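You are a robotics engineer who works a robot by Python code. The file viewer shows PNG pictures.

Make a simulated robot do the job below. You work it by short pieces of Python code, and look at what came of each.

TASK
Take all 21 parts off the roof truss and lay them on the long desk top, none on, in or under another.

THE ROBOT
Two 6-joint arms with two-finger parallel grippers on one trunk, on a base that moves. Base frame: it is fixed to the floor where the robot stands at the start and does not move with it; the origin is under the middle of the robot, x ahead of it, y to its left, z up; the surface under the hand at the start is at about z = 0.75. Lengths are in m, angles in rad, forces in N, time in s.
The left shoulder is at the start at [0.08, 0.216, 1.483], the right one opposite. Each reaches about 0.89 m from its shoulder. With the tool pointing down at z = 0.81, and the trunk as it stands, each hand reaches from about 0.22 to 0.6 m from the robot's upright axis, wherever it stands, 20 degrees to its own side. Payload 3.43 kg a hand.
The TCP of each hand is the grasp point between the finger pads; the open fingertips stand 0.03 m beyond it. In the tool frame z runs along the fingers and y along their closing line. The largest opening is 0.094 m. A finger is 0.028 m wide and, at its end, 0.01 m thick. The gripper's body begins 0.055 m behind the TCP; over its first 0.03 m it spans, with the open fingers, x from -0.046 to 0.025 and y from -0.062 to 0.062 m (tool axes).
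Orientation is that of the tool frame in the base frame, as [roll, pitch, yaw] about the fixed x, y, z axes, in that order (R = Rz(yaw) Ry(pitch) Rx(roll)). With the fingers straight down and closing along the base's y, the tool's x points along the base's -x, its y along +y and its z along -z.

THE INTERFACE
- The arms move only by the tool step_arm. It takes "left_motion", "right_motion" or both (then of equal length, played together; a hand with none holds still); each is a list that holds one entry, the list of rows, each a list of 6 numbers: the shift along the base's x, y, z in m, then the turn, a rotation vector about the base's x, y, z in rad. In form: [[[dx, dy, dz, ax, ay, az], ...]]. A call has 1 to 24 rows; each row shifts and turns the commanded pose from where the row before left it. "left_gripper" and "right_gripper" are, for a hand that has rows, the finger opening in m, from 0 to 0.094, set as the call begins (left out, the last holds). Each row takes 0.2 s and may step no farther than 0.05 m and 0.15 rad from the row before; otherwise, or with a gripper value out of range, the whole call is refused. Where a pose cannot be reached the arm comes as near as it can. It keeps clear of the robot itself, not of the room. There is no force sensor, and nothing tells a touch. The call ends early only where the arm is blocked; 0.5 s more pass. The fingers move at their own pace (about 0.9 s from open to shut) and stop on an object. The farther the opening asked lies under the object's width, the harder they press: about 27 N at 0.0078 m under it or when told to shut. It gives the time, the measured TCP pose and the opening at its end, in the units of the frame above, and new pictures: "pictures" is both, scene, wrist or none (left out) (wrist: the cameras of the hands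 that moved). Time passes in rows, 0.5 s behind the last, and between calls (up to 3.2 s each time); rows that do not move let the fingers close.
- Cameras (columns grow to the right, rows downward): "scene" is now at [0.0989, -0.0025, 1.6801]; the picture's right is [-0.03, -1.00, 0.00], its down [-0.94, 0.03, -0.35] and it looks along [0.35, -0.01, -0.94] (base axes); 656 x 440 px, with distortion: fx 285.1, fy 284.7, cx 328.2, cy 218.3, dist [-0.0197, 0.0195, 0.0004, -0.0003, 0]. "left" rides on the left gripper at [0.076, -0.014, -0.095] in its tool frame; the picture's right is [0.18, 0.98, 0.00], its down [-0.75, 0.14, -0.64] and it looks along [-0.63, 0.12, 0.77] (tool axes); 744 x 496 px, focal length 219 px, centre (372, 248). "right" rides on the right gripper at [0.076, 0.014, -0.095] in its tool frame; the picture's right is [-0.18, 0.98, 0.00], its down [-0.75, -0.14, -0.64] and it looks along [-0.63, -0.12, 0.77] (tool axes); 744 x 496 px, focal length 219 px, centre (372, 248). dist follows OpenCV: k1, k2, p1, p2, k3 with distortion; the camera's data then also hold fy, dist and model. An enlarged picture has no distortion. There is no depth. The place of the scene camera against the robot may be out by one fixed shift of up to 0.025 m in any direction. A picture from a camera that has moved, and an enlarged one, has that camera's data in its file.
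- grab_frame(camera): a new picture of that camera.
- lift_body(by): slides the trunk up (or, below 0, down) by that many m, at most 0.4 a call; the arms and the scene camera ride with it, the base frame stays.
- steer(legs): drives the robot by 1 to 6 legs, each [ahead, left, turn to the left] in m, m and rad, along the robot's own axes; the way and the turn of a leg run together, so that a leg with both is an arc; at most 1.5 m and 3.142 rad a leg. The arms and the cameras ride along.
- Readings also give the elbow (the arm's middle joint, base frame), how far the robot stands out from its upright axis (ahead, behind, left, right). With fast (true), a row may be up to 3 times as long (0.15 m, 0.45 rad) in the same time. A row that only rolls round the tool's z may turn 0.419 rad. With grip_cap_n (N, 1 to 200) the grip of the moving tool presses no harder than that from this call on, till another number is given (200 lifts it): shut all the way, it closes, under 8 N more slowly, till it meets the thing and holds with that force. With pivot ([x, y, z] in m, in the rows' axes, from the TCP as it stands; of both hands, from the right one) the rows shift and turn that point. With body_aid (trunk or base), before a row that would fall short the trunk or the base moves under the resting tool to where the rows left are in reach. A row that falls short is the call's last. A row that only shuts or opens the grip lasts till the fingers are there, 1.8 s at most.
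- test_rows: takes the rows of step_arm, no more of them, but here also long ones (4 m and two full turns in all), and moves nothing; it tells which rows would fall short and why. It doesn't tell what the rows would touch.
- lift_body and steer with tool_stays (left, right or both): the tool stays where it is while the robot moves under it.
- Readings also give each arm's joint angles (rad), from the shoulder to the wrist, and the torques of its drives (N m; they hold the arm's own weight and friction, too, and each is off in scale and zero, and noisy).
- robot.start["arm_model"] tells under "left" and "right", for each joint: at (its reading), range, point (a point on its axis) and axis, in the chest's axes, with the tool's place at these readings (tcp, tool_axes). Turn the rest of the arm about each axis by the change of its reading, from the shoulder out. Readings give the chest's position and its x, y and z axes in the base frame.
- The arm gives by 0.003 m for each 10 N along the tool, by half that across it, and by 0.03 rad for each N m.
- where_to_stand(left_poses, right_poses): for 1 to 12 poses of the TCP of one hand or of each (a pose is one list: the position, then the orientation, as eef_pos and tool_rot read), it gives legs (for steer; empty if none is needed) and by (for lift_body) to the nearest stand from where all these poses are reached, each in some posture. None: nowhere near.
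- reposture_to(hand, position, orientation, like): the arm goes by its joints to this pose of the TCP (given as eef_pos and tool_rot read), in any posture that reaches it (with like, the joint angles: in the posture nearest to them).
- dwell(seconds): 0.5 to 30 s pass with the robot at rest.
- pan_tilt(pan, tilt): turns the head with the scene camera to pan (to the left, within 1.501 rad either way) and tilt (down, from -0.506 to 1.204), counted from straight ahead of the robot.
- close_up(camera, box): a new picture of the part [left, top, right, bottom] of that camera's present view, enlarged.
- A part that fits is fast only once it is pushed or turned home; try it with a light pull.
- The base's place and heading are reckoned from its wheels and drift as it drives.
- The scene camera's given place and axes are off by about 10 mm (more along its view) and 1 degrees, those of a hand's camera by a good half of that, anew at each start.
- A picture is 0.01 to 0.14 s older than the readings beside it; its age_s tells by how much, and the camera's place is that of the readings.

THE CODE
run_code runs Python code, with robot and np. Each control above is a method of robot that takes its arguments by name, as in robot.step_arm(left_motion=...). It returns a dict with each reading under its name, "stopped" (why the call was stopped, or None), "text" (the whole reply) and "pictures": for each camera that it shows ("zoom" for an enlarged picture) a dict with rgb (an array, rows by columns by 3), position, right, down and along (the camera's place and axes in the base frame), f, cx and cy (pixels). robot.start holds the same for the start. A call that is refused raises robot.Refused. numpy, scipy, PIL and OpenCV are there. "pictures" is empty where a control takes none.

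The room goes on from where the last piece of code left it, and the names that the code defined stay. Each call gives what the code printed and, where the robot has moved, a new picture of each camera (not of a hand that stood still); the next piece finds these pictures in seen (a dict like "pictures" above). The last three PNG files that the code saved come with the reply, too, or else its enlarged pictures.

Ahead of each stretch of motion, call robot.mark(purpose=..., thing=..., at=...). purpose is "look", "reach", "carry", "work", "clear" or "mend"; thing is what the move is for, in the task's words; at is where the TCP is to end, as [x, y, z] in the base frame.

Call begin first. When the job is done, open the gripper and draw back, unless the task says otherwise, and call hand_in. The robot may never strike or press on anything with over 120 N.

Request:
begin()

```text
The code runs in /workdir/runs/start0.
t: 0.0
left_eef_pos: [0.586, 0.1662, 1.0202]
left_tool_rot: [3.142, 0.002, -3.14]
left_grip_width: 0.0938
left_joint angles: [-0.096, 0.454, 0.0, 1.396, 0.0, -1.852, 0.096]
left_joint torques: [-0.25, 15.52, -0.26, 8.21, -0.04, -0.02, -0.01]
left_elbow: [0.2694, 0.1946, 1.171]
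right_eef_pos: [0.3732, -0.2695, 1.0139]
right_tool_rot: [-3.14, -0.001, 3.141]
right_grip_width: 0.0938
right_joint angles: [0.183, -0.115, 0.0, 2.122, 0.0, -2.007, -0.183]
right_joint torques: [-0.36, 6.23, -0.21, 6.57, 0.06, -0.06, -0.03]
right_elbow: [0.0748, -0.2133, 1.1168]
trunk travel left (down, up): [-0.814, 0.026]
robot x, y, heading: [-0.0006, 0.0004, 0.002]
stands out: [0.632, 0.332, 0.304, 0.332]
chest position: [-0.0005, -0.0001, 1.4826]
chest axes: [[1.0, 0.0, -0.0002], [0.0, 1.0, 0.0], [0.0002, 0.0, 1.0]]
head pan, tilt: [-0.035, 1.216]
at 0 s; pictures: scene, right, left
```

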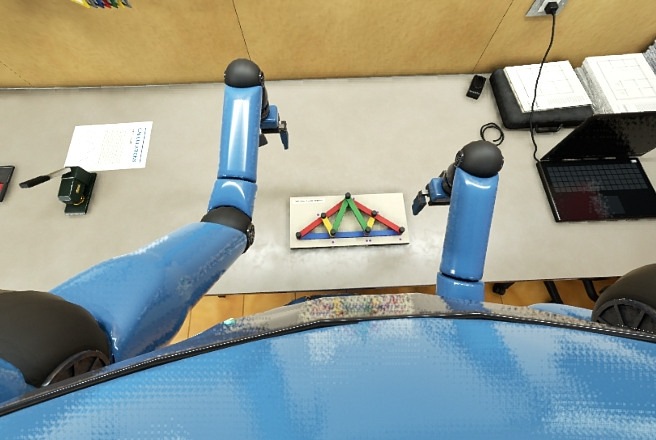

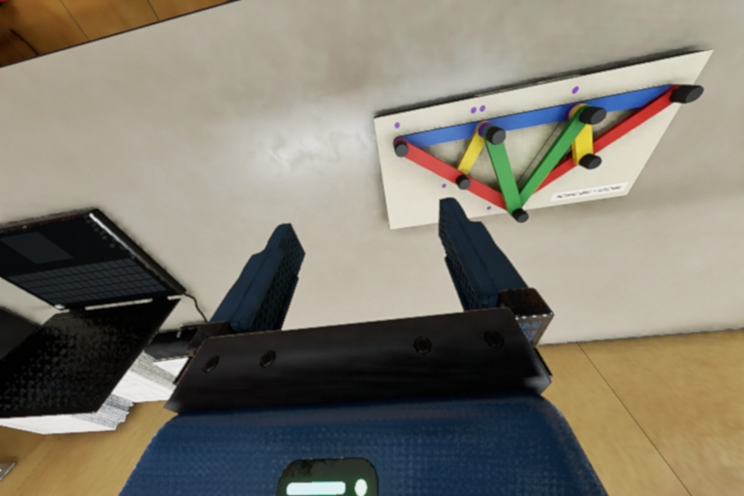

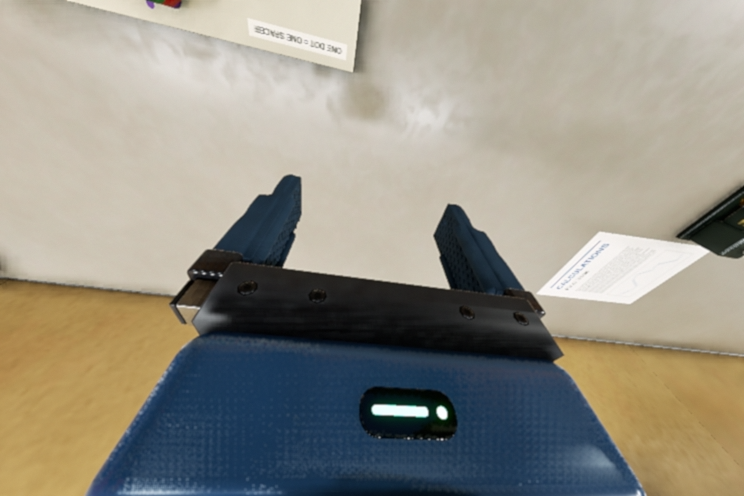

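```python
import json
print(robot.start.keys())
print({k:(v if k!='rgb' else v.shape) for k,v in robot.start['pictures']['scene'].items()})
print({k:(v if k!='rgb' else v.shape) for k,v in robot.start['pictures']['right'].items()})
print(robot.start['arm_model'])
z1=robot.close_up(camera='scene', box=[280,170,420,264])
z2=robot.close_up(camera='right', box=[370,30,720,250])
print(z1['text'])
print(z2['text'])
```

```text
dict_keys(['stopped', 'text', 't', 'left_eef_pos', 'left_tool_rot', 'left_grip_width', 'left_joint angles', 'left_joint torques', 'left_elbow', 'right_eef_pos', 'right_tool_rot', 'right_grip_width', 'right_joint angles', 'right_joint torques', 'right_elbow', 'trunk travel left (down, up)', 'robot x, y, heading', 'stands out', 'chest position', 'chest axes', 'head pan, tilt', 'pictures', 'arm_model'])
{'position': array([ 0.0989, -0.0025,  1.6801]), 'right': array([-0.0349, -0.9994,  0.    ]), 'down': array([-0.9375,  0.0328, -0.3463]), 'along': array([ 0.3461, -0.0121, -0.9381]), 'f': 285.1, 'cx': 328.2, 'cy': 218.3, 'fy': 284.7, 'dist': array([-0.0197,  0.0195,  0.0004, -0.0003,  0.    ]), 'model': 'radial', 'age_s': 0.024, 'rgb': (440, 656, 3)}
{'position': array([ 0.2974, -0.2555,  1.1079]), 'right': array([ 1.846e-01,  9.828e-01, -1.000e-04]), 'down': array([ 0.753 , -0.1414,  0.6426]), 'along': array([ 0.6316, -0.1187, -0.7662]), 'f': 219.4, 'cx': 372.0, 'cy': 248.0, 'age_s': 0.037, 'rgb': (496, 744, 3)}
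{'left': {'at': [-0.09599, 0.45448, 0.0, 1.39661, 0.0, -1.8511, 0.09599], 'range': [[-1.8675, 1.8675], [-1.15192, 2.16421], [0.0, 0.0], [0.03491, 2.56563], [-2.86234, 2.86234], [-2.00713, 2.00713], [-3.00197, 3.00197]], 'point': [[0.0797, 0.2157, 0.1021], [0.0797, 0.2157, 0.0002], [0.1272, 0.2111, -0.0975], [0.2712, 0.1972, -0.3091], [0.3786, 0.1869, -0.3166], [0.5852, 0.167, -0.2568], [0.5852, 0.167, -0.3268]], 'axis': [[-0.0002, 0.0, 1.0], [-0.0959, -0.9954, 0.0], [0.0, 0.0, 0.0], [-0.0959, -0.9954, 0.0], [-0.9565, 0.0921, -0.2768], [-0.0958, -0.9954, 0.0], [-0.0002, 0.0, 1.0]], 'slides': [False, False, False, False, False, False, False], 'tcp': [0.5852, 0.167, -0.4618], 'tool_axes': [[-1.0, 0.0, -0.0002], [0.0, 1.0, 0.0], [0.0002, 0.0, -1.0]]}, 'right': {'at': [0.18274, -0.11572, 0.0, 2.12302, -0.00017, -2.00713, -0.18274], 'range': [[-1.8675, 1.8675], [-1.15192, 2.16421], [0.0, 0.0], [0.03491, 2.56563], [-2.86234, 2.86234], [-2.00713, 2.00713], [-3.00197, 3.00197]], 'point': [[0.0797, -0.2156, 0.1021], [0.0797, -0.2156, 0.0002], [0.0674, -0.2133, -0.1078], [0.0747, -0.2147, -0.3641], [0.1807, -0.2343, -0.3546], [0.3731, -0.2698, -0.2633], [0.3731, -0.2698, -0.3333]], 'axis': [[0.0002, 0.0, -1.0], [-0.1817, -0.9834, 0.0], [0.0, 0.0, 0.0], [-0.1817, -0.9834, 0.0], [0.8911, -0.1647, 0.4229], [-0.1817, -0.9833, 0.0001], [0.0003, -0.0001, -1.0]], 'slides': [False, False, False, False, False, False, False], 'tcp': [0.3732, -0.2698, -0.4683], 'tool_axes': [[-1.0, 0.0, -0.0003], [0.0, 1.0, -0.0001], [0.0003, -0.0001, -1.0]]}}
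4.68 times; it has an f, cx and cy of its own
2.13 times; it has an f, cx and cy of its own
at 0 s; pictures: 002_zoom.png, 003_zoom.png
```

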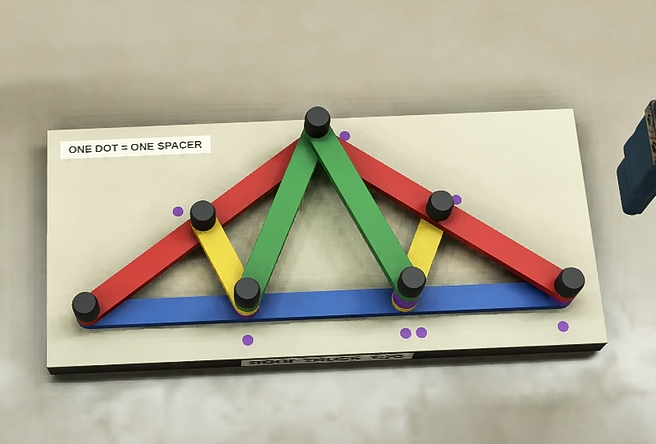

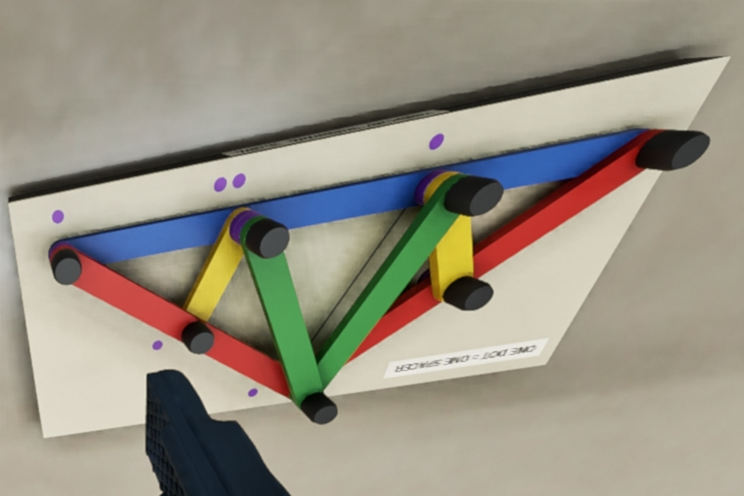

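```python
from PIL import Image
import cv2
def save(img,name,scale=1):
    im=Image.fromarray(img)
    if scale!=1: im=im.resize((int(im.width*scale),int(im.height*scale)),Image.LANCZOS)
    im.save(name)
a=robot.close_up(camera='scene', box=[285,185,355,255])
b=robot.close_up(camera='scene', box=[345,185,415,255])
c=robot.close_up(camera='right', box=[385,95,525,235])
d=robot.close_up(camera='right', box=[560,65,710,185])
for n,z in zip('abcd',[a,b,c,d]):
    print(z['text'], z['pictures']['zoom']['rgb'].shape)
save(np.hstack([a['pictures']['zoom']['rgb'],b['pictures']['zoom']['rgb']]),'ab.png',1.6)
save(c['pictures']['zoom']['rgb'],'c.png',1.6)
save(d['pictures']['zoom']['rgb'],'d.png',1.6)
```

```text
6.33 times; it has an f, cx and cy of its own (444, 656, 3)
6.32 times; it has an f, cx and cy of its own (444, 656, 3)
3.54 times; it has an f, cx and cy of its own (496, 744, 3)
4.13 times; it has an f, cx and cy of its own (496, 744, 3)
at 0 s; pictures: c.png, d.png
```

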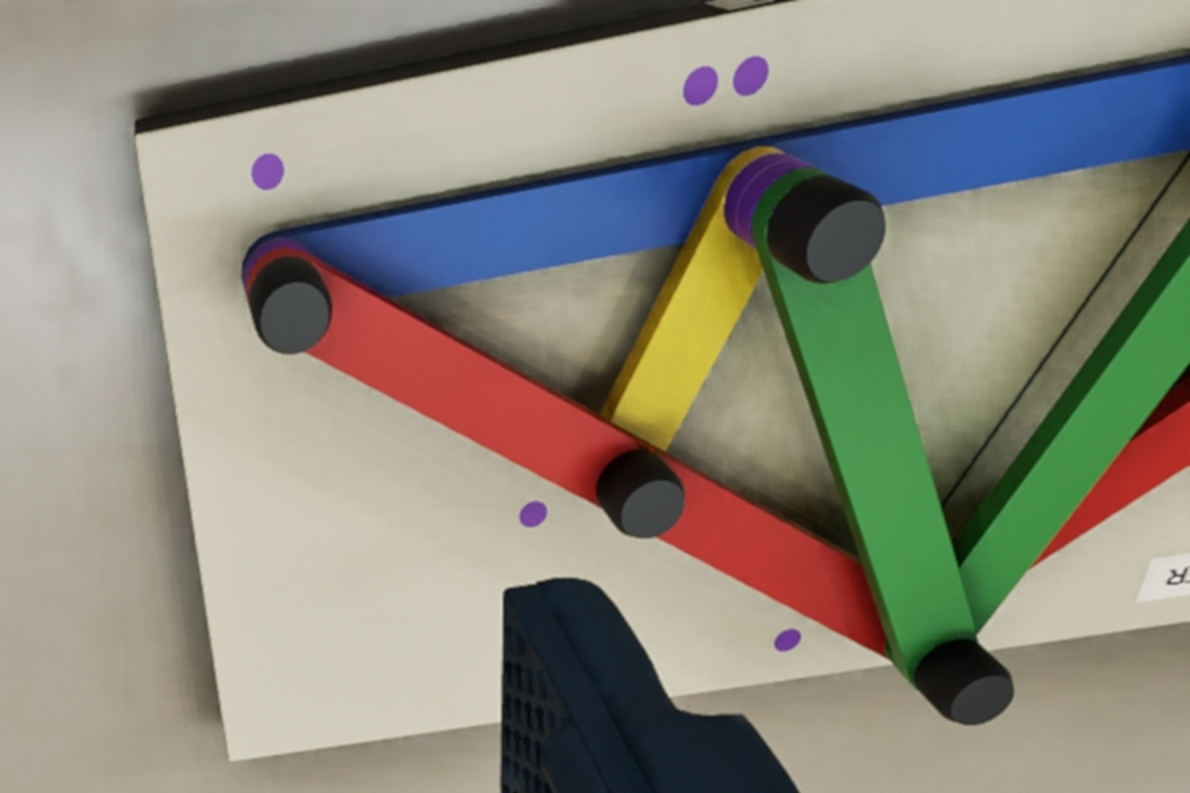

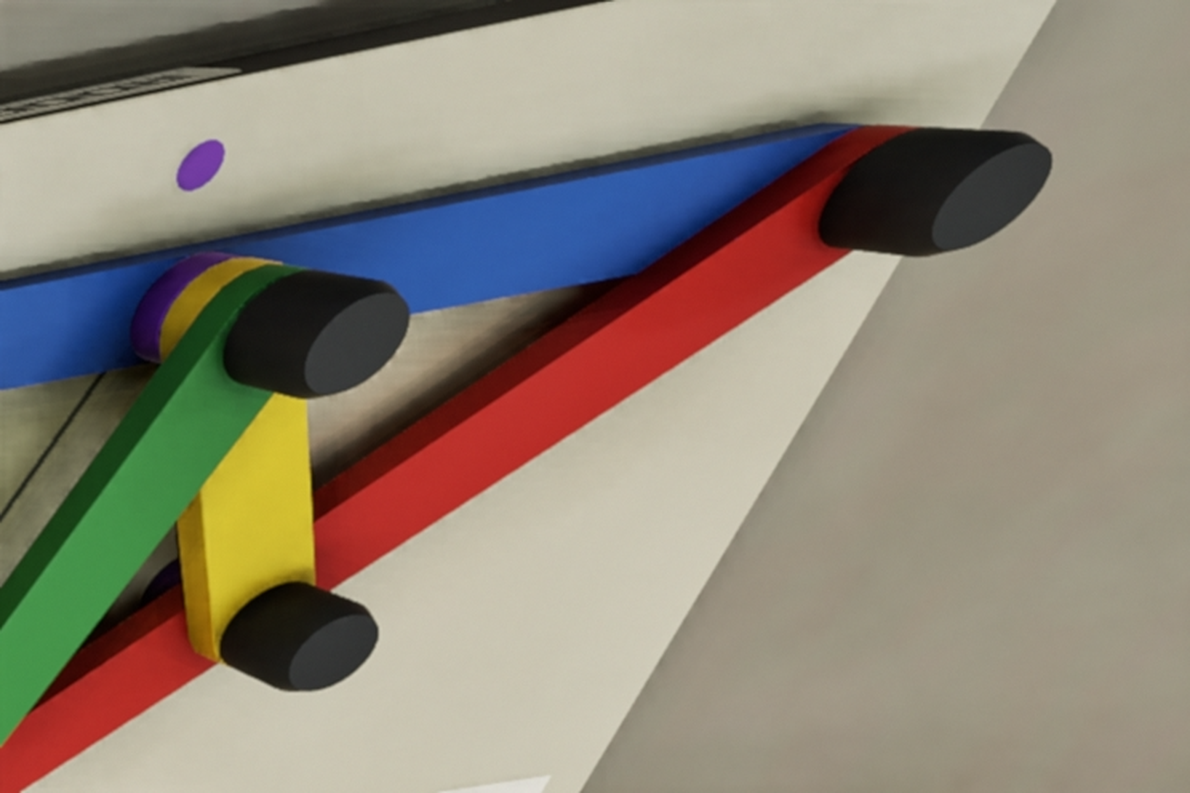

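View /workdir/runs/start0/ab.png

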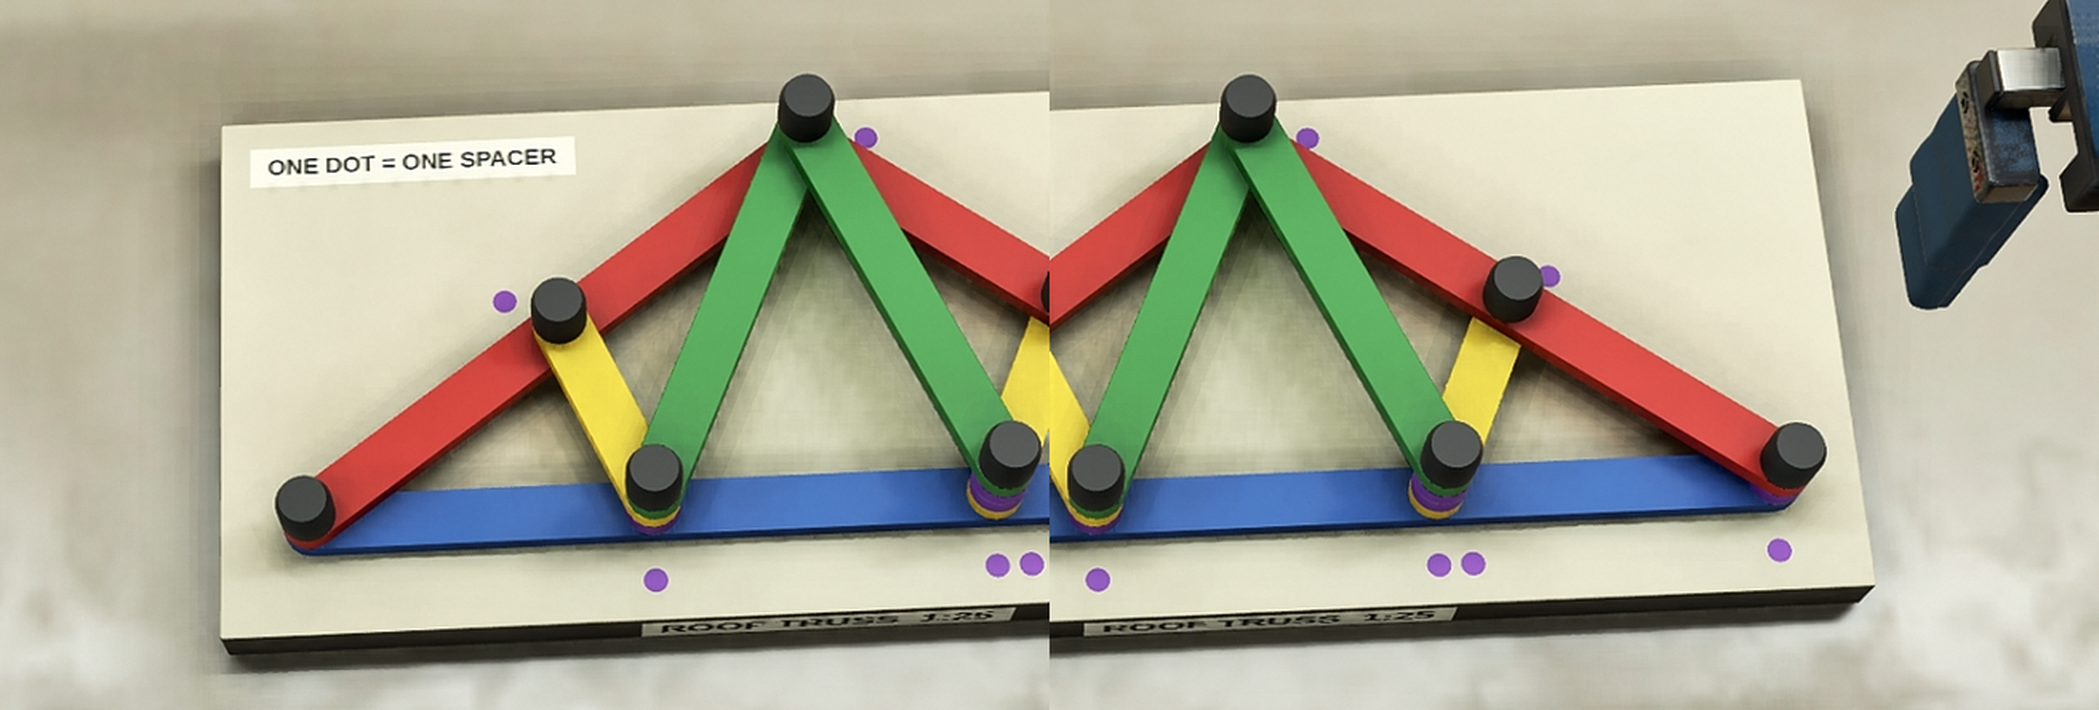

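```python
from scipy.spatial.transform import Rotation as Rot
from scipy.optimize import least_squares
def ray(p,u,v):
    if 'dist' in p and p['dist'] is not None and np.any(np.array(p['dist'])!=0):
        K=np.array([[p['f'],0,p['cx']],[0,p.get('fy',p['f']),p['cy']],[0,0,1]])
        x,y=cv2.undistortPoints(np.array([[[u,v]]],float),K,np.array(p['dist']))[0,0]
    else:
        x=(u-p['cx'])/p['f']; y=(v-p['cy'])/p.get('fy',p['f'])
    d=np.array(p['along'])+x*np.array(p['right'])+y*np.array(p['down'])
    return np.array(p['position']),d/np.linalg.norm(d)
def onz(p,u,v,z):
    o,d=ray(p,u,v); return o+d*(z-o[2])/d[2]
def proj(p,P):
    P=np.atleast_2d(P)-np.array(p['position'])
    x=P@p['right']/(P@p['along']); y=P@p['down']/(P@p['along'])
    if 'dist' in p and p['dist'] is not None:
        k1,k2,p1,p2,k3=p['dist']; r2=x*x+y*y; s=1+k1*r2+k2*r2**2+k3*r2**3
        x,y=x*s+2*p1*x*y+p2*(r2+2*x*x), y*s+p1*(r2+2*y*y)+2*p2*x*y
    return np.stack([p['cx']+p['f']*x,p['cy']+p.get('fy',p['f'])*y],1)
def tri(obs):
    A=np.zeros((3,3));b=np.zeros(3)
    for p,u,v in obs:
        o,d=ray(p,u,v); M=np.eye(3)-np.outer(d,d); A+=M;b+=M@o
    X=np.linalg.solve(A,b)
    return X,[np.linalg.norm(np.cross(X-ray(p,u,v)[0],ray(p,u,v)[1])) for p,u,v in obs]
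Z1=z1['pictures']['zoom'];Z2=z2['pictures']['zoom']
for z in (Z1,Z2): print({k:(v if k!='rgb' else v.shape) for k,v in z.items()})
s={'A':(85,303),'B':(246,286),'C':(411,278),'D':(571,278),'E':(203,211),'F':(441,200),'G':(317,117),'c1':(48,130),'c2':(573,109),'c3':(607,343),'c4':(47,367)}
r={'A':(689,149),'B':(484,196),'C':(271,240),'D':(67,269),'E':(477,295),'F':(200,341),'G':(322,410),'c1':(548,365),'c2':(44,437),'c3':(9,202),'c4':(730,56)}
for k in s:
    X,e=tri([(Z1,*s[k]),(Z2,*r[k])]); print(k,X.round(4),np.round(e,4))
S0=robot.start['pictures']['scene']
for uv in [(0,89),(328,79),(560,72),(210,295),(420,285),(600,277),(153,121),(145,168),(65,167),(96,172),(85,213),(537,162),(556,221),(492,133),(476,88)]:
    print(uv,onz(S0,*uv,0.75).round(3))
```

```text
{'position': array([ 0.0989, -0.0025,  1.6801]), 'right': array([-0.0349, -0.9994,  0.    ]), 'down': array([-0.9375,  0.0328, -0.3463]), 'along': array([ 0.3461, -0.0121, -0.9381]), 'f': 1333.3, 'cx': 225.4, 'cy': 228.1, 'age_s': 0.024, 'rgb': (444, 656, 3)}
{'position': array([ 0.2974, -0.2555,  1.1079]), 'right': array([ 1.846e-01,  9.828e-01, -1.000e-04]), 'down': array([ 0.753 , -0.1414,  0.6426]), 'along': array([ 0.6316, -0.1187, -0.7662]), 'f': 466.3, 'cx': 4.3, 'cy': 477.6, 'age_s': 0.037, 'rgb': (496, 744, 3)}
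A [0.3771 0.0837 0.8147] [0.0093 0.0093]
B [ 0.3768 -0.0257  0.8344] [0.0071 0.0071]
C [ 0.374  -0.1341  0.8481] [0.007 0.007]
D [ 0.3679 -0.2374  0.8536] [0.0063 0.0063]
E [4.341e-01 5.000e-04 8.271e-01] [0.007 0.007]
F [ 0.429  -0.1612  0.8404] [0.0049 0.0049]
G [ 0.4906 -0.0807  0.8453] [0.0042 0.0042]
c1 [0.5186 0.1118 0.7874] [0.0086 0.0086]
c2 [ 0.4959 -0.2627  0.8259] [0.001 0.001]
c3 [ 0.3373 -0.2651  0.8108] [0.0094 0.0094]
c4 [0.3441 0.1142 0.7805] [0.0111 0.0111]
(0, 89) [1.057 1.313 0.75 ]
(328, 79) [ 1.076 -0.036  0.75 ]
(560, 72) [ 1.08  -1.036  0.75 ]
(210, 295) [0.196 0.369 0.75 ]
(420, 285) [ 0.204 -0.301  0.75 ]
(600, 277) [ 0.209 -0.887  0.75 ]
(153, 121) [0.882 0.672 0.75 ]
(145, 168) [0.667 0.663 0.75 ]
(65, 167) [0.681 0.96  0.75 ]
(96, 172) [0.656 0.841 0.75 ]
(85, 213) [0.492 0.839 0.75 ]
(537, 162) [ 0.641 -0.81   0.75 ]
(556, 221) [ 0.405 -0.807  0.75 ]
(492, 133) [ 0.778 -0.671  0.75 ]
(476, 88) [ 1.006 -0.658  0.75 ]
at 0 s; pictures: none, as the robot has not moved
```

```python
def zoom(cam,box):
    return robot.close_up(camera=cam, box=[float(b) for b in box])['pictures']['zoom']
f1=zoom('right',[220,190,370,340]); f2=zoom('right',[400,180,550,330])
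f3=zoom('left',[200,150,350,300]); f4=zoom('left',[410,170,560,320])
f5=zoom('scene',[395,165,465,225]); f6=zoom('scene',[240,95,310,160])
save(np.vstack([np.hstack([f1['rgb'],f2['rgb']]),np.hstack([f3['rgb'],f4['rgb']])]),'f_hand.png')
save(np.hstack([f5['rgb'],f6['rgb']]),'f_scene.png')
```

```text
at 0 s; pictures: f_hand.png, f_scene.png
```

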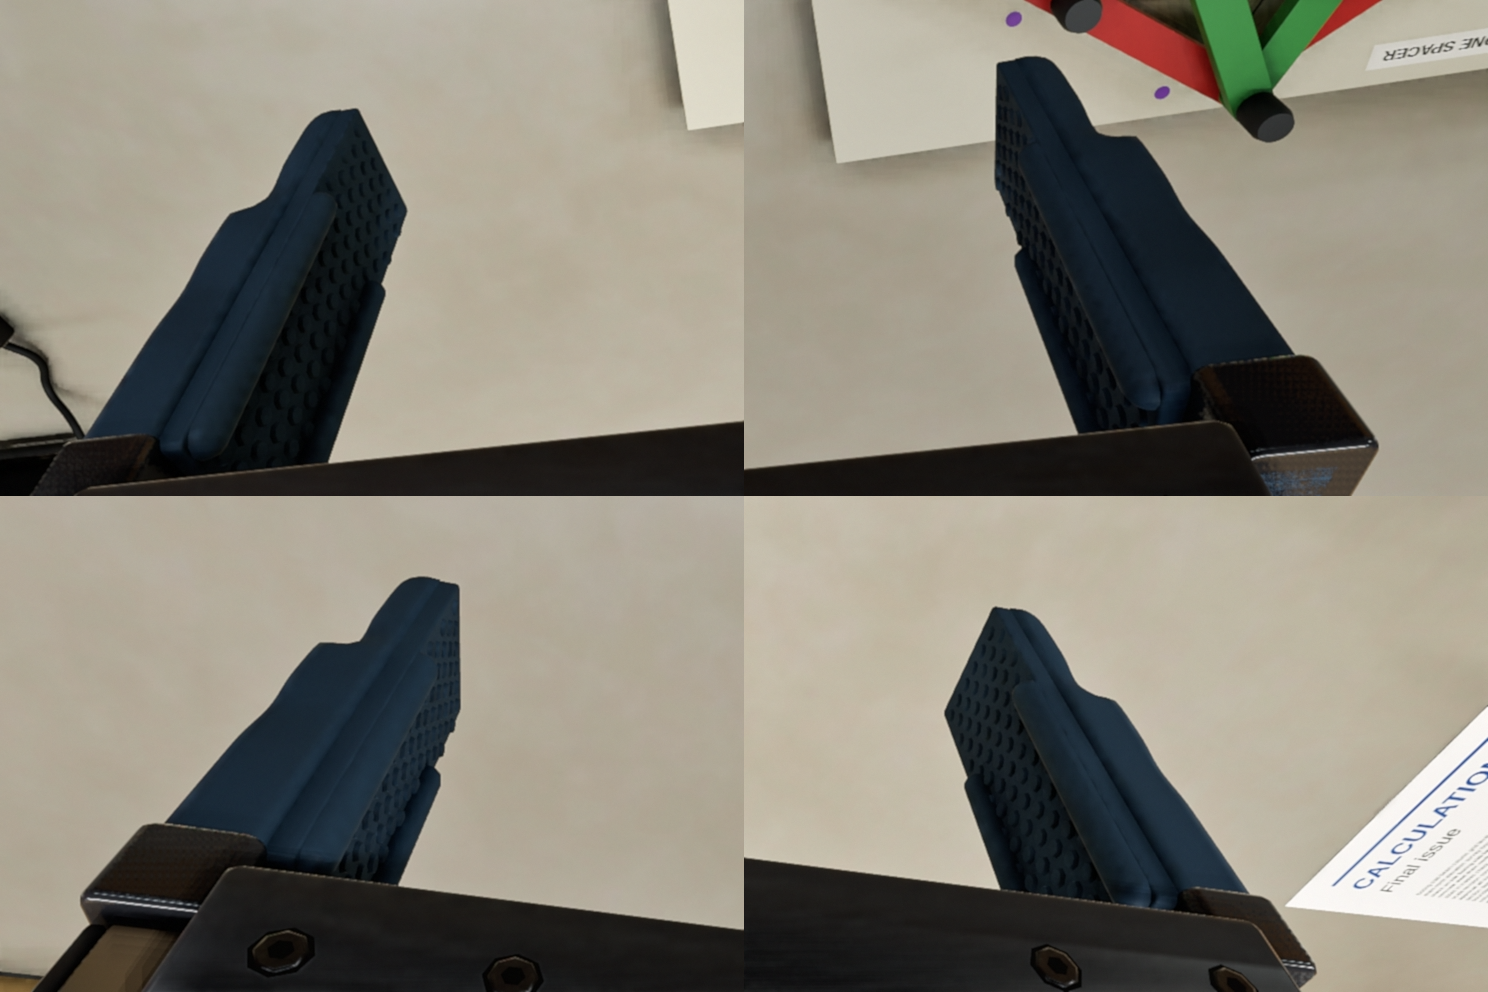

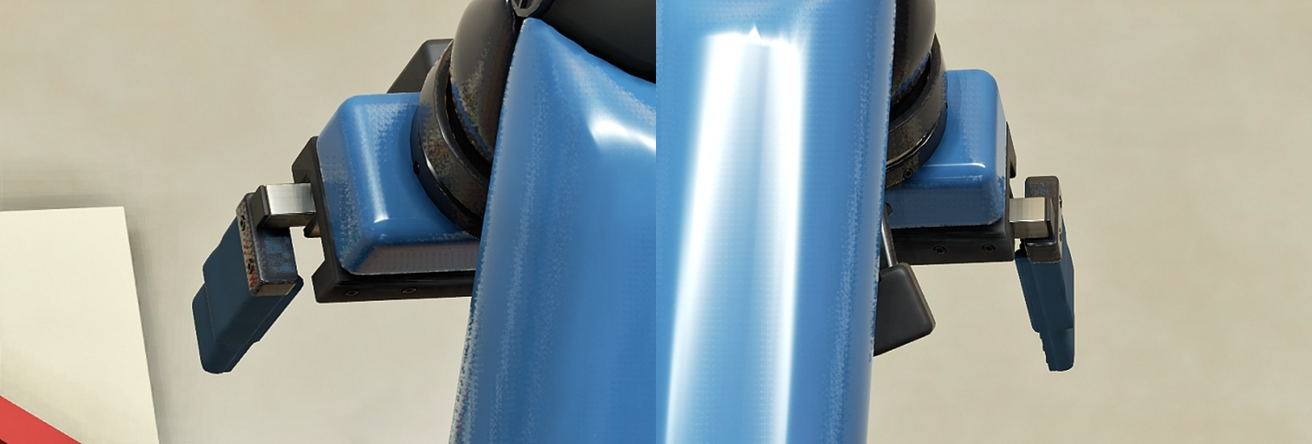

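```python
def Rtool(rpy): return Rot.from_euler('xyz',rpy).as_matrix()
st=robot.start
def camtool(p,rd,h):
    R=Rtool(rd[h+'_tool_rot']); t=np.array(rd[h+'_eef_pos'])
    q=dict(p); q['position']=R.T@(p['position']-t)
    for k in ('right','down','along'): q[k]=R.T@p[k]
    return q
for h,L in (('right',[(f1,358,109,-1),(f1,407,210,-1),(f2,253,62,1),(f2,252,189,1)]),('left',[(f3,459,90,-1),(f3,461,211,-1),(f4,251,111,1),(f4,201,217,1)])):
    q=camtool(L[0][0],st,h); print(h,{k:np.round(q[k],4) for k in ('position','right','down','along')})
    for p,u,v,sg in L:
        q=camtool(p,st,h); o,d=ray(q,u,v)
        print('  z=.03',(o+d*(0.03-o[2])/d[2]).round(4),' y=w',(o+d*(sg*0.0469-o[1])/d[1]).round(4))
print(st['right_tool_rot'],st['right_eef_pos'])
```

```text
right {'position': array([ 0.0759,  0.0138, -0.0939]), 'right': array([-0.184 ,  0.9829, -0.0016]), 'down': array([-0.7524, -0.142 , -0.6431]), 'along': array([-0.6324, -0.1171,  0.7658])}
  z=.03 [ 0.0053 -0.0548  0.03  ]  y=w [ 0.0134 -0.0469  0.0157]
  z=.03 [-0.0225 -0.0553  0.03  ]  y=w [-0.0106 -0.0469  0.0149]
  z=.03 [0.0051 0.0431 0.03  ]  y=w [-0.0041  0.0469  0.0461]
  z=.03 [-0.0254  0.0432  0.03  ]  y=w [-0.0382  0.0469  0.0458]
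left {'position': array([ 0.0749, -0.0136, -0.095 ]), 'right': array([1.824e-01, 9.832e-01, 8.000e-04]), 'down': array([-0.7547,  0.1406, -0.6407]), 'along': array([-0.6302,  0.1162,  0.7677])}
  z=.03 [ 0.0178 -0.0452  0.03  ]  y=w [ 0.0147 -0.0469  0.0368]
  z=.03 [-0.0074 -0.0453  0.03  ]  y=w [-0.0115 -0.0469  0.0363]
  z=.03 [0.0173 0.0463 0.03  ]  y=w [0.0167 0.0469 0.0312]
  z=.03 [-0.0085  0.0459  0.03  ]  y=w [-0.0099  0.0469  0.032 ]
[-3.14, -0.001, 3.141] [0.3732, -0.2695, 1.0139]
at 0 s; pictures: none, as the robot has not moved
```

```python
import os,glob
def mosaic(cam,box,k=5):
    W,H=(656,440) if cam=='scene' else (744,496)
    tw,th=W/k,H/k
    l,t,r,b=box
    nx=max(1,int(np.ceil((r-l)/(tw*0.94)))); ny=max(1,int(np.ceil((b-t)/(th*0.94))))
    tiles=[]
    for j in range(ny):
        for i in range(nx):
            cx=l+(i+.5)*(r-l)/nx; cy=t+(j+.5)*(b-t)/ny
            cx=min(max(cx,tw/2),W-tw/2); cy=min(max(cy,th/2),H-th/2)
            tiles.append(zoom(cam,[cx-tw/2,cy-th/2,cx+tw/2,cy+th/2]))
    f0,c0=(285.1,(328.2,218.3)) if cam=='scene' else (219.4,(372,248))
    out={kk:tiles[0][kk] for kk in ('position','right','down','along')}
    out['f']=f0*k; out['cx']=(c0[0]-l)*k; out['cy']=(c0[1]-t)*k
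    w,h=int((r-l)*k),int((b-t)*k)
    img=np.zeros((h,w,3),np.uint8)
    for z in tiles:
        s=out['f']/z['f']
        M=np.array([[s,0,out['cx']-s*z['cx']+(s-1)/2],[0,s,out['cy']-s*z['cy']+(s-1)/2]])
        im=cv2.warpAffine(z['rgb'],M,(w,h),flags=cv2.INTER_LINEAR)
        m=cv2.warpAffine(np.full(z['rgb'].shape[:2],255,np.uint8),M,(w,h),flags=cv2.INTER_LINEAR)
        m=cv2.erode(m,np.ones((3,3)))==255
        img[m]=im[m]
    out['rgb']=img; out['cam']=cam
    return out
MS0=mosaic('scene',[280,182,420,258],6)
MR0=mosaic('right',[365,40,725,240],4)
ML0=mosaic('left',[60,0,380,85],4)
save(MS0['rgb'],'ms0.png',1.5);save(MR0['rgb'],'mr0.png');save(ML0['rgb'],'ml0.png')
print(ML0['position'],MR0['position'])
```

```text
[0.5109 0.1525 1.1151] [ 0.2974 -0.2555  1.1079]
at 0 s; pictures: ms0.png, mr0.png, ml0.png
```

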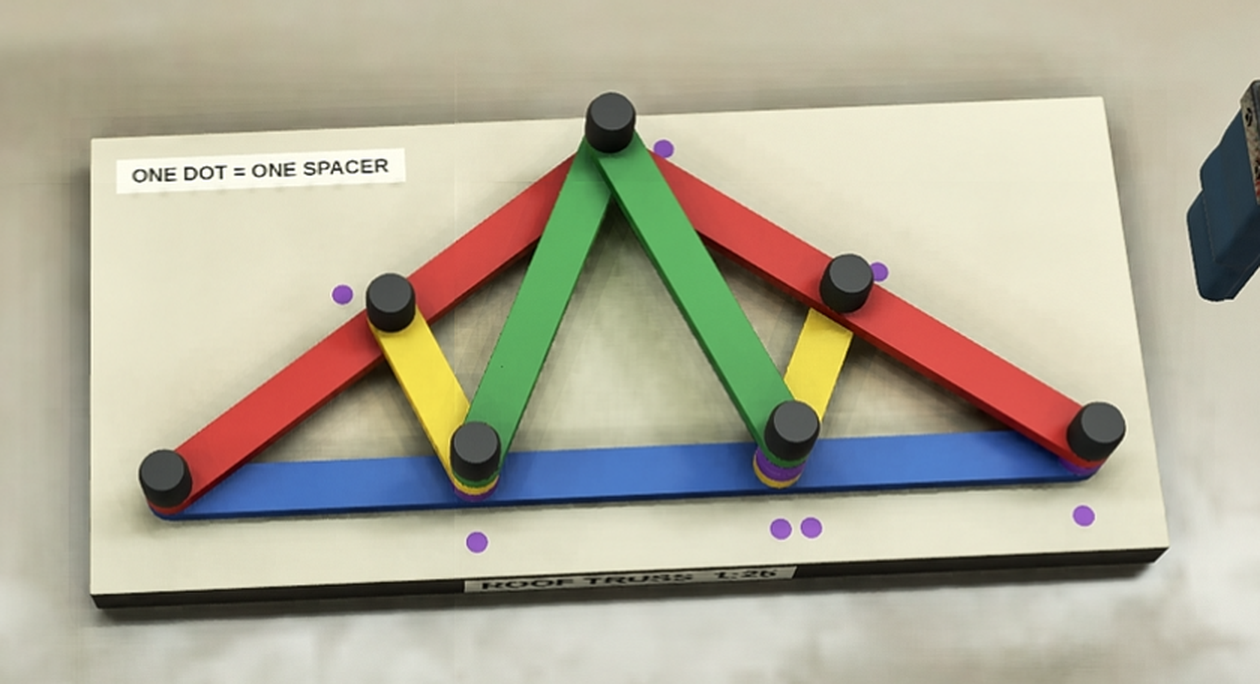

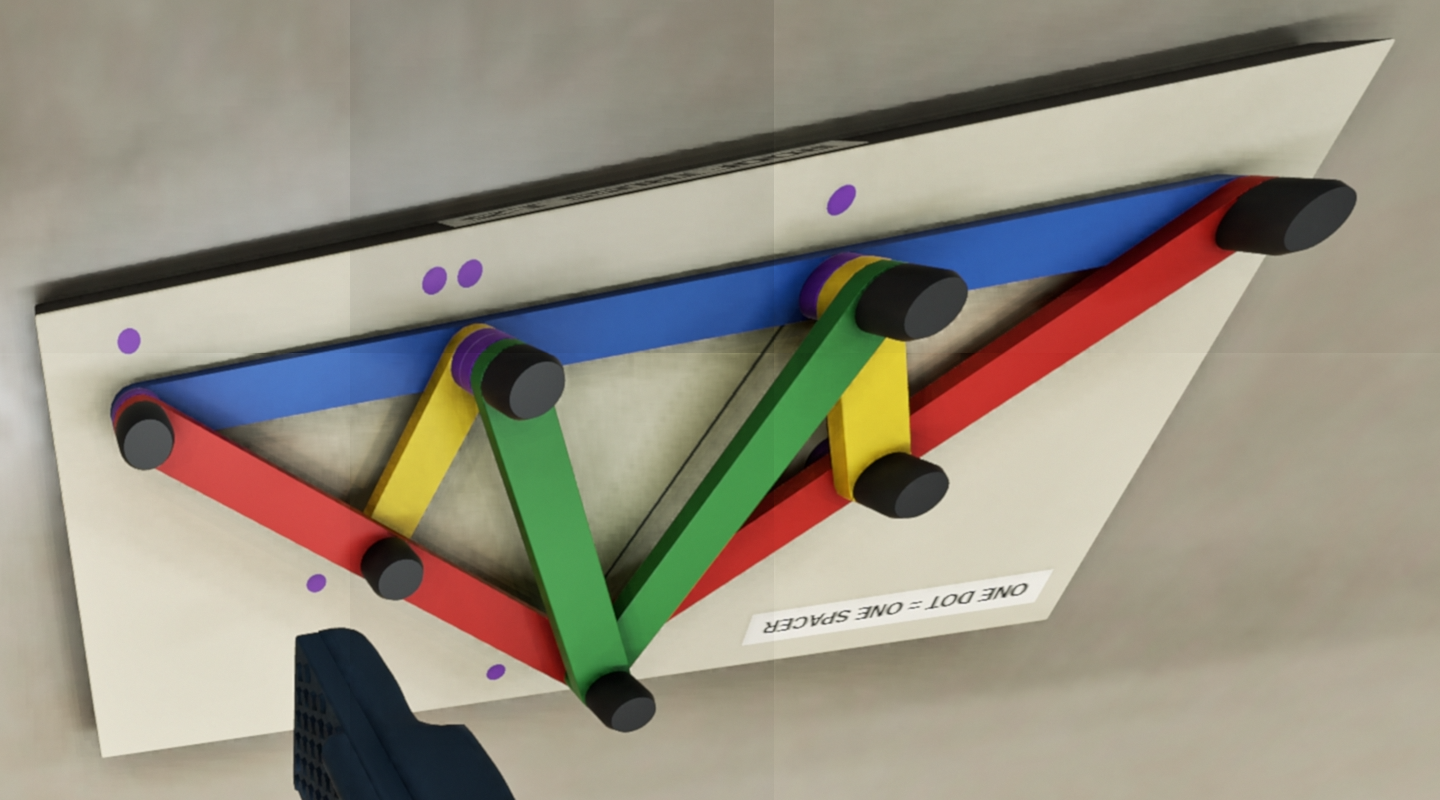

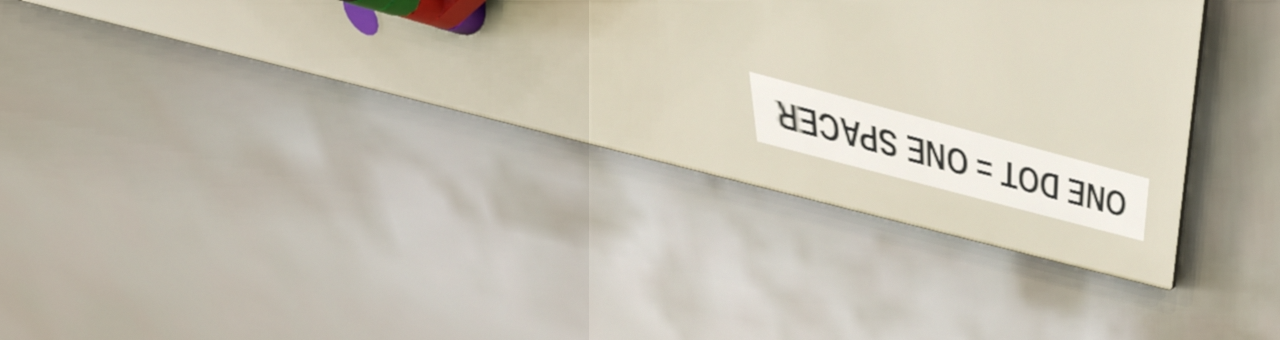

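```python
def blob(p,u,v,rad=40,kind='dot',tol=None):
    im=p['rgb'];H,W=im.shape[:2]
    x0,y0=max(0,int(u-rad)),max(0,int(v-rad));x1,y1=min(W,int(u+rad)),min(H,int(v+rad))
    c=cv2.GaussianBlur(im[y0:y1,x0:x1].astype(np.float32),(0,0),0.8)
    iu,iv=int(round(u))-x0,int(round(v))-y0
    ref=np.median(c[max(0,iv-3):iv+4,max(0,iu-3):iu+4].reshape(-1,3),0)
    if kind=='dot': m=(c[...,2]-c[...,1])>0.4*(ref[2]-ref[1])
    else: m=np.abs(c-ref).max(2)<(tol or max(6,0.2*ref.mean()))
    m=cv2.morphologyEx(m.astype(np.uint8),cv2.MORPH_OPEN,np.ones((5,5)))
    n,lab=cv2.connectedComponents(m)
    if lab[iv,iu]==0: return None
    mm=(lab==lab[iv,iu]).astype(np.uint8)
    cn=max(cv2.findContours(mm,cv2.RETR_EXTERNAL,cv2.CHAIN_APPROX_NONE)[0],key=len)
    e=cv2.fitEllipse(cn)
    return ((e[0][0]+x0,e[0][1]+y0),e[1],e[2])
def pick(p,D,name=None,sc=1,rad=50):
    out={};im=p['rgb'].copy()
    for k,(u,v) in D.items():
        u/=sc;v/=sc
        if k[0]=='d' or k[0]=='k':
            e=blob(p,u,v,rad,'dot' if k[0]=='d' else 'knob')
            if e is None: print('miss',k); continue
            cv2.ellipse(im,e,(0,255,255),1); out[k]=e[0]
        else:
            out[k]=(u,v); cv2.circle(im,(int(round(u)),int(round(v))),4,(255,0,0),1)
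    if name: save(im,name,sc)
    return out
oS0=pick(MS0,dict(kA=(163,471),kB=(476,443),kC=(794,422),kD=(1101,423),kE=(390,293),kF=(849,274),kG=(611,111),dB=(477,542),dC1=(780,529),dC2=(811,527),dD=(1083,516),dE=(342,294),dG=(663,148),
   c1=(91.5,139),c2=(1102,97),c3=(1168.5,546.5),c4=(90,594),l1=(116,160),l2=(404,148),l3=(405,181),l4=(117,194),b3=(1154,561),b4=(97,608)),'a.png',1.5)
oR0=pick(MR0,dict(kA=(1320,218),kB=(936,308),kC=(536,388),kD=(147,445),kE=(919,492),kF=(399,577),kG=(633,712),dB=(841,199),dC1=(470,273),dC2=(434,280),dD=(128,341),dF=(316,583),dG=(495,672),
   c1=(1046,619),c2=(102,757),c3=(35,314),c4=(1394,39),l1=(1029,600),l2=(742,645),l3=(757,615),l4=(1052,570)),'b.png')
oL0=dict(c1=(1172,289),l1=(1143,241),l2=(758,140),l3=(749,71),l4=(1149,179))
```

```text
at 0 s; pictures: a.png, b.png
```

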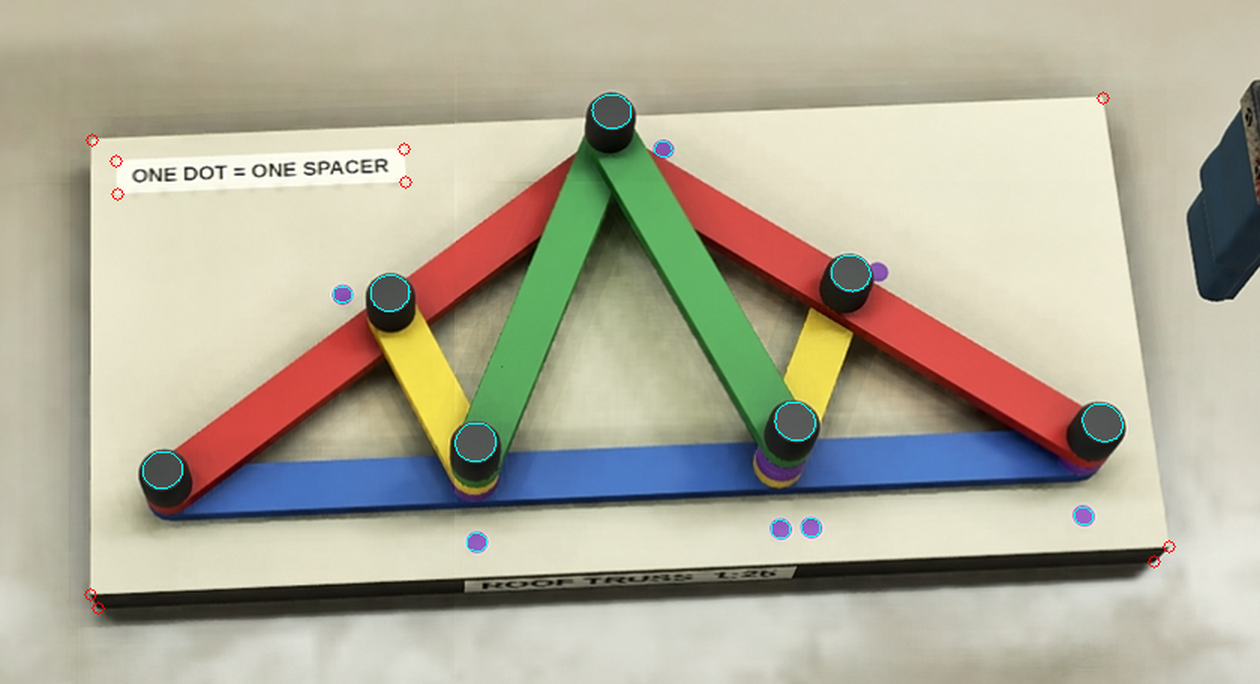

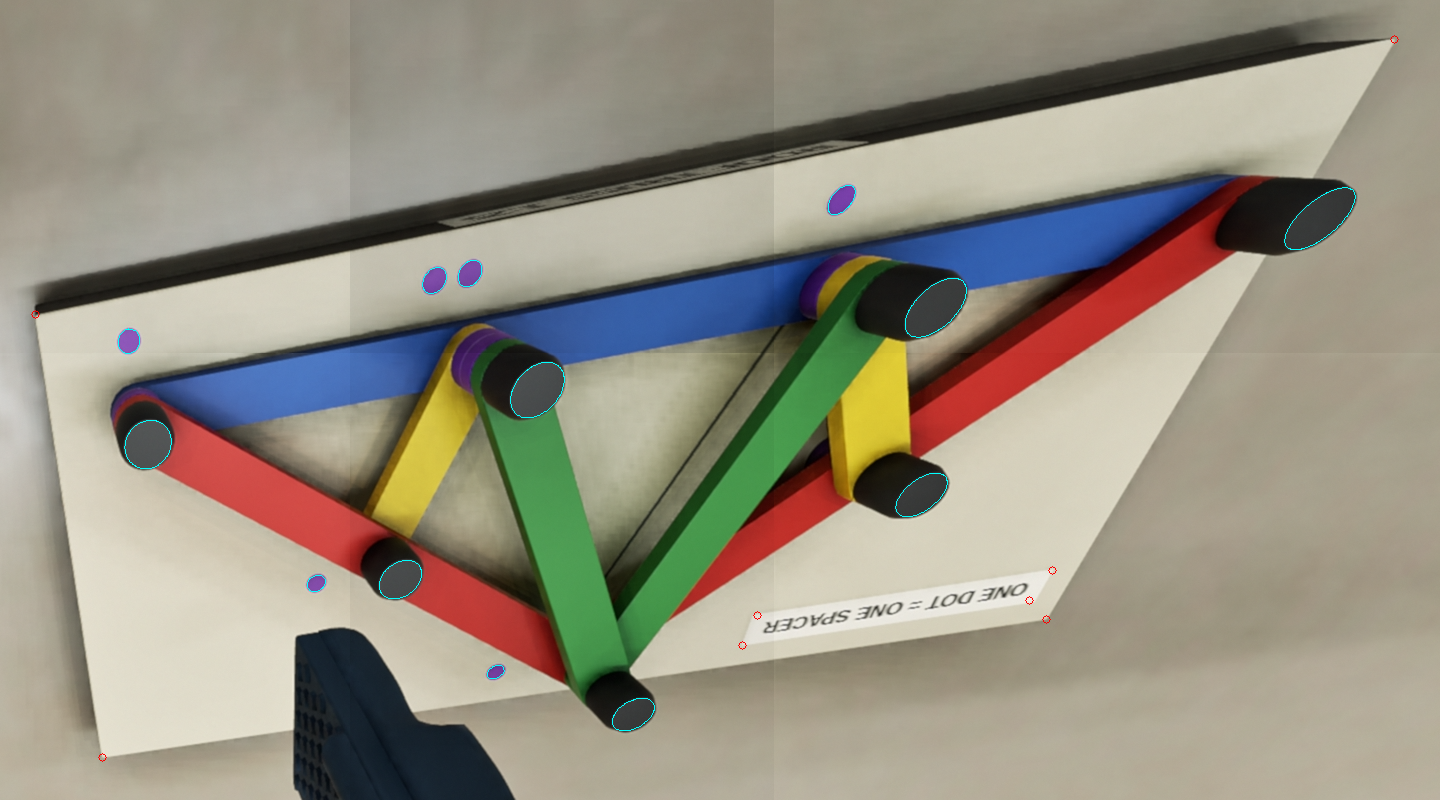

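```python
def cR(p): 
    M=np.stack([p['right'],p['down'],p['along']],1); U,_,Vt=np.linalg.svd(M); return U@Vt
NOM={}
for h,sg in (('right',1),('left',-1)):
    r_=np.array([-0.1835*sg,0.983,0]); a_=np.array([-0.6313,-0.1172*sg,0.7667]); 
    a_/=np.linalg.norm(a_); r_-=a_*(r_@a_); r_/=np.linalg.norm(r_)
    NOM[h]=(np.array([0.0757,0.0137*sg,-0.095]),np.stack([r_,np.cross(a_,r_),a_],1))
VIEWS=[dict(cam='scene',p=MS0,obs=oS0,rd=st),dict(cam='right',p=MR0,obs=oR0,rd=st),dict(cam='left',p=ML0,obs=oL0,rd=st)]
FING=[('right',f1,358,109,1,-1,0.0938),('right',f1,407,210,-1,-1,0.0938),('right',f2,253,62,1,1,0.0938),('right',f2,252,189,-1,1,0.0938),
      ('left',f3,459,90,1,-1,0.0938),('left',f3,461,211,-1,-1,0.0938),('left',f4,251,111,1,1,0.0938),('left',f4,201,217,-1,1,0.0938)]
P0={k:onz(MS0,*v,0.78 if k[0]!='k' else 0.83) for k,v in oS0.items()}
P0['dF']=onz(MR0,*oR0['dF'],0.78)
def pr(pos,R,p,X,fs=1):
    q=(X-pos)@R; return np.array([p['cx']+fs*p['f']*q[0]/q[2],p['cy']+fs*p['f']*q[1]/q[2]])
def BA(verbose=True):
    global CAL,PTS
    names=sorted({k for V in VIEWS for k in V['obs'] if k[0]!='b'})
    def unpack(x):
        c={'scene':x[0:7],'right':x[7:14],'left':x[14:21]}; g=x[21:26]
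        i=26;pts={}
        for k in names:
            if k[0] in 'kx': pts[k]=x[i:i+3];i+=3
            else: pts[k]=np.array([x[i],x[i+1],g[0]]);i+=2
        for k in '1234':
            if 'c'+k in pts: pts['b'+k]=pts['c'+k]-[0,0,g[1]]
        return c,g,pts,x[i:].reshape(-1,6)
    def res(x,det=False):
        c,g,pts,dv=unpack(x);r=[];D=[]
        r+=list(c['scene']/np.array([.02,.02,.025,.015,.015,.015,.003]))
        for h in ('right','left'): r+=list(c[h]/np.array([.005,.005,.007,.01,.01,.01,.003]))
        r+=[(g[2]-0.013)/.002,(g[3])/.0005,(g[4]-0.03)/.0007]
        for V,d in zip(VIEWS,dv):
            p=V['p'];cc=c[V['cam']];R0=cR(p)
            r+=list(d/np.array([.0005]*3+[.0012]*3))
            pos=p['position']+R0@cc[:3]+d[:3];R=Rot.from_rotvec(d[3:]).as_matrix()@R0@Rot.from_rotvec(cc[3:6]).as_matrix()
            for k,uv in V['obs'].items():
                e=pr(pos,R,p,pts[k],1+cc[6])-uv; r+=list(e/(0.7 if k[0] in 'dk' else 1.2)); D.append((V['cam'],k,e.round(1)))
        for h,p,u,v,sx,sy,w in FING:
            cc=c[h];pos=NOM[h][0]+NOM[h][1]@cc[:3];R=NOM[h][1]@Rot.from_rotvec(cc[3:6]).as_matrix()
            e=pr(pos,R,p,np.array([sx*g[2],sy*(w/2+g[3]),g[4]]),1+cc[6])-[u,v]; r+=list(e/2.5); D.append((h,'fing',e.round(1)))
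        return D if det else np.array(r)
    x0=[0]*21+[0.78,0.02,0.013,0,0.03]
    for k in names: x0+=list(P0[k][:3 if k[0] in 'kx' else 2])
    x0+=[0]*(6*len(VIEWS))
    s=least_squares(res,np.array(x0,float),x_scale=0.001,loss='soft_l1',f_scale=2)
    c,g,pts,dv=unpack(s.x);CAL=c;PTS=pts
    cov=np.linalg.pinv(s.jac.T@s.jac);sd=np.sqrt(np.diag(cov))
    _,sg,sp,_=unpack(sd)
    for V,d in zip(VIEWS,dv): V['d']=d
    if verbose:
        print('cost',s.cost,len(s.fun))
        for k in c: print(k,c[k].round(4))
        print('g',g.round(4),sg.round(4))
        for k in names: print(k,pts[k].round(4),sp[k].round(4))
        print([d for d in res(s.x,True) if np.abs(d[2]).max()>2])
        print(dv.round(4))
    return g
g=BA()
```

```text
cost 19.79954239252961 156
scene [-0.0143 -0.0015  0.0156  0.0063 -0.0038  0.0157  0.0001]
right [ 0.0029 -0.0072  0.0011  0.0107  0.0079 -0.0003  0.0012]
left [-0.0032  0.0042 -0.     -0.0018  0.011   0.0001  0.    ]
g [ 7.719e-01  2.100e-02  1.330e-02 -1.000e-04  3.000e-02] [0.0028 0.0017 0.0003 0.0005 0.0007]
c1 [0.5265 0.131  0.7719] [0.0019 0.0015 0.0028]
c2 [ 0.5235 -0.2576  0.7719] [0.002  0.0011 0.0028]
c3 [ 0.3448 -0.2567  0.7719] [0.0014 0.0009 0.0028]
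c4 [0.3473 0.1314 0.7719] [0.0017 0.0017 0.0028]
dB [ 0.3592 -0.0078  0.7719] [0.0014 0.0011 0.0028]
dC1 [ 0.3586 -0.1178  0.7719] [0.0013 0.0008 0.0028]
dC2 [ 0.3586 -0.1288  0.7719] [0.0013 0.0007 0.0028]
dD [ 0.358  -0.2275  0.7719] [0.0013 0.0008 0.0028]
dE [0.4576 0.0371 0.7719] [0.0017 0.0013 0.0028]
dF [ 0.4562 -0.1637  0.7719] [0.0016 0.0007 0.0028]
dG [ 0.5107 -0.0875  0.7719] [0.0018 0.0009 0.0028]
kA [0.3815 0.1017 0.8055] [0.0016 0.0017 0.0028]
kB [ 0.3809 -0.0083  0.8213] [0.0014 0.0013 0.0028]
kC [ 0.3803 -0.1181  0.829 ] [0.0013 0.0009 0.0028]
kD [ 0.3797 -0.2277  0.8128] [0.0013 0.0007 0.0031]
kE [0.4411 0.019  0.8131] [0.0016 0.0013 0.0028]
kF [ 0.4402 -0.1458  0.8125] [0.0015 0.0007 0.0028]
kG [ 0.5006 -0.0637  0.829 ] [0.0017 0.0011 0.0027]
l1 [0.517  0.1209 0.7719] [0.0019 0.0015 0.0028]
l2 [0.5162 0.0118 0.7719] [0.0018 0.0013 0.0028]
l3 [0.5024 0.0119 0.7719] [0.0018 0.0013 0.0028]
l4 [0.5032 0.1213 0.7719] [0.0019 0.0015 0.0028]
[('right', 'l3', array([-3.7, -0.7])), ('right', 'fing', array([-0.5, -8.3])), ('left', 'fing', array([-0.6,  3.7]))]
[[ 0.      0.     -0.      0.0001 -0.     -0.0001]
 [ 0.0001 -0.0001  0.0002  0.0002 -0.0001 -0.0002]
 [-0.0001  0.0001 -0.0002  0.0003  0.0002 -0.0001]]
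at 0 s; pictures: none, as the robot has not moved
```

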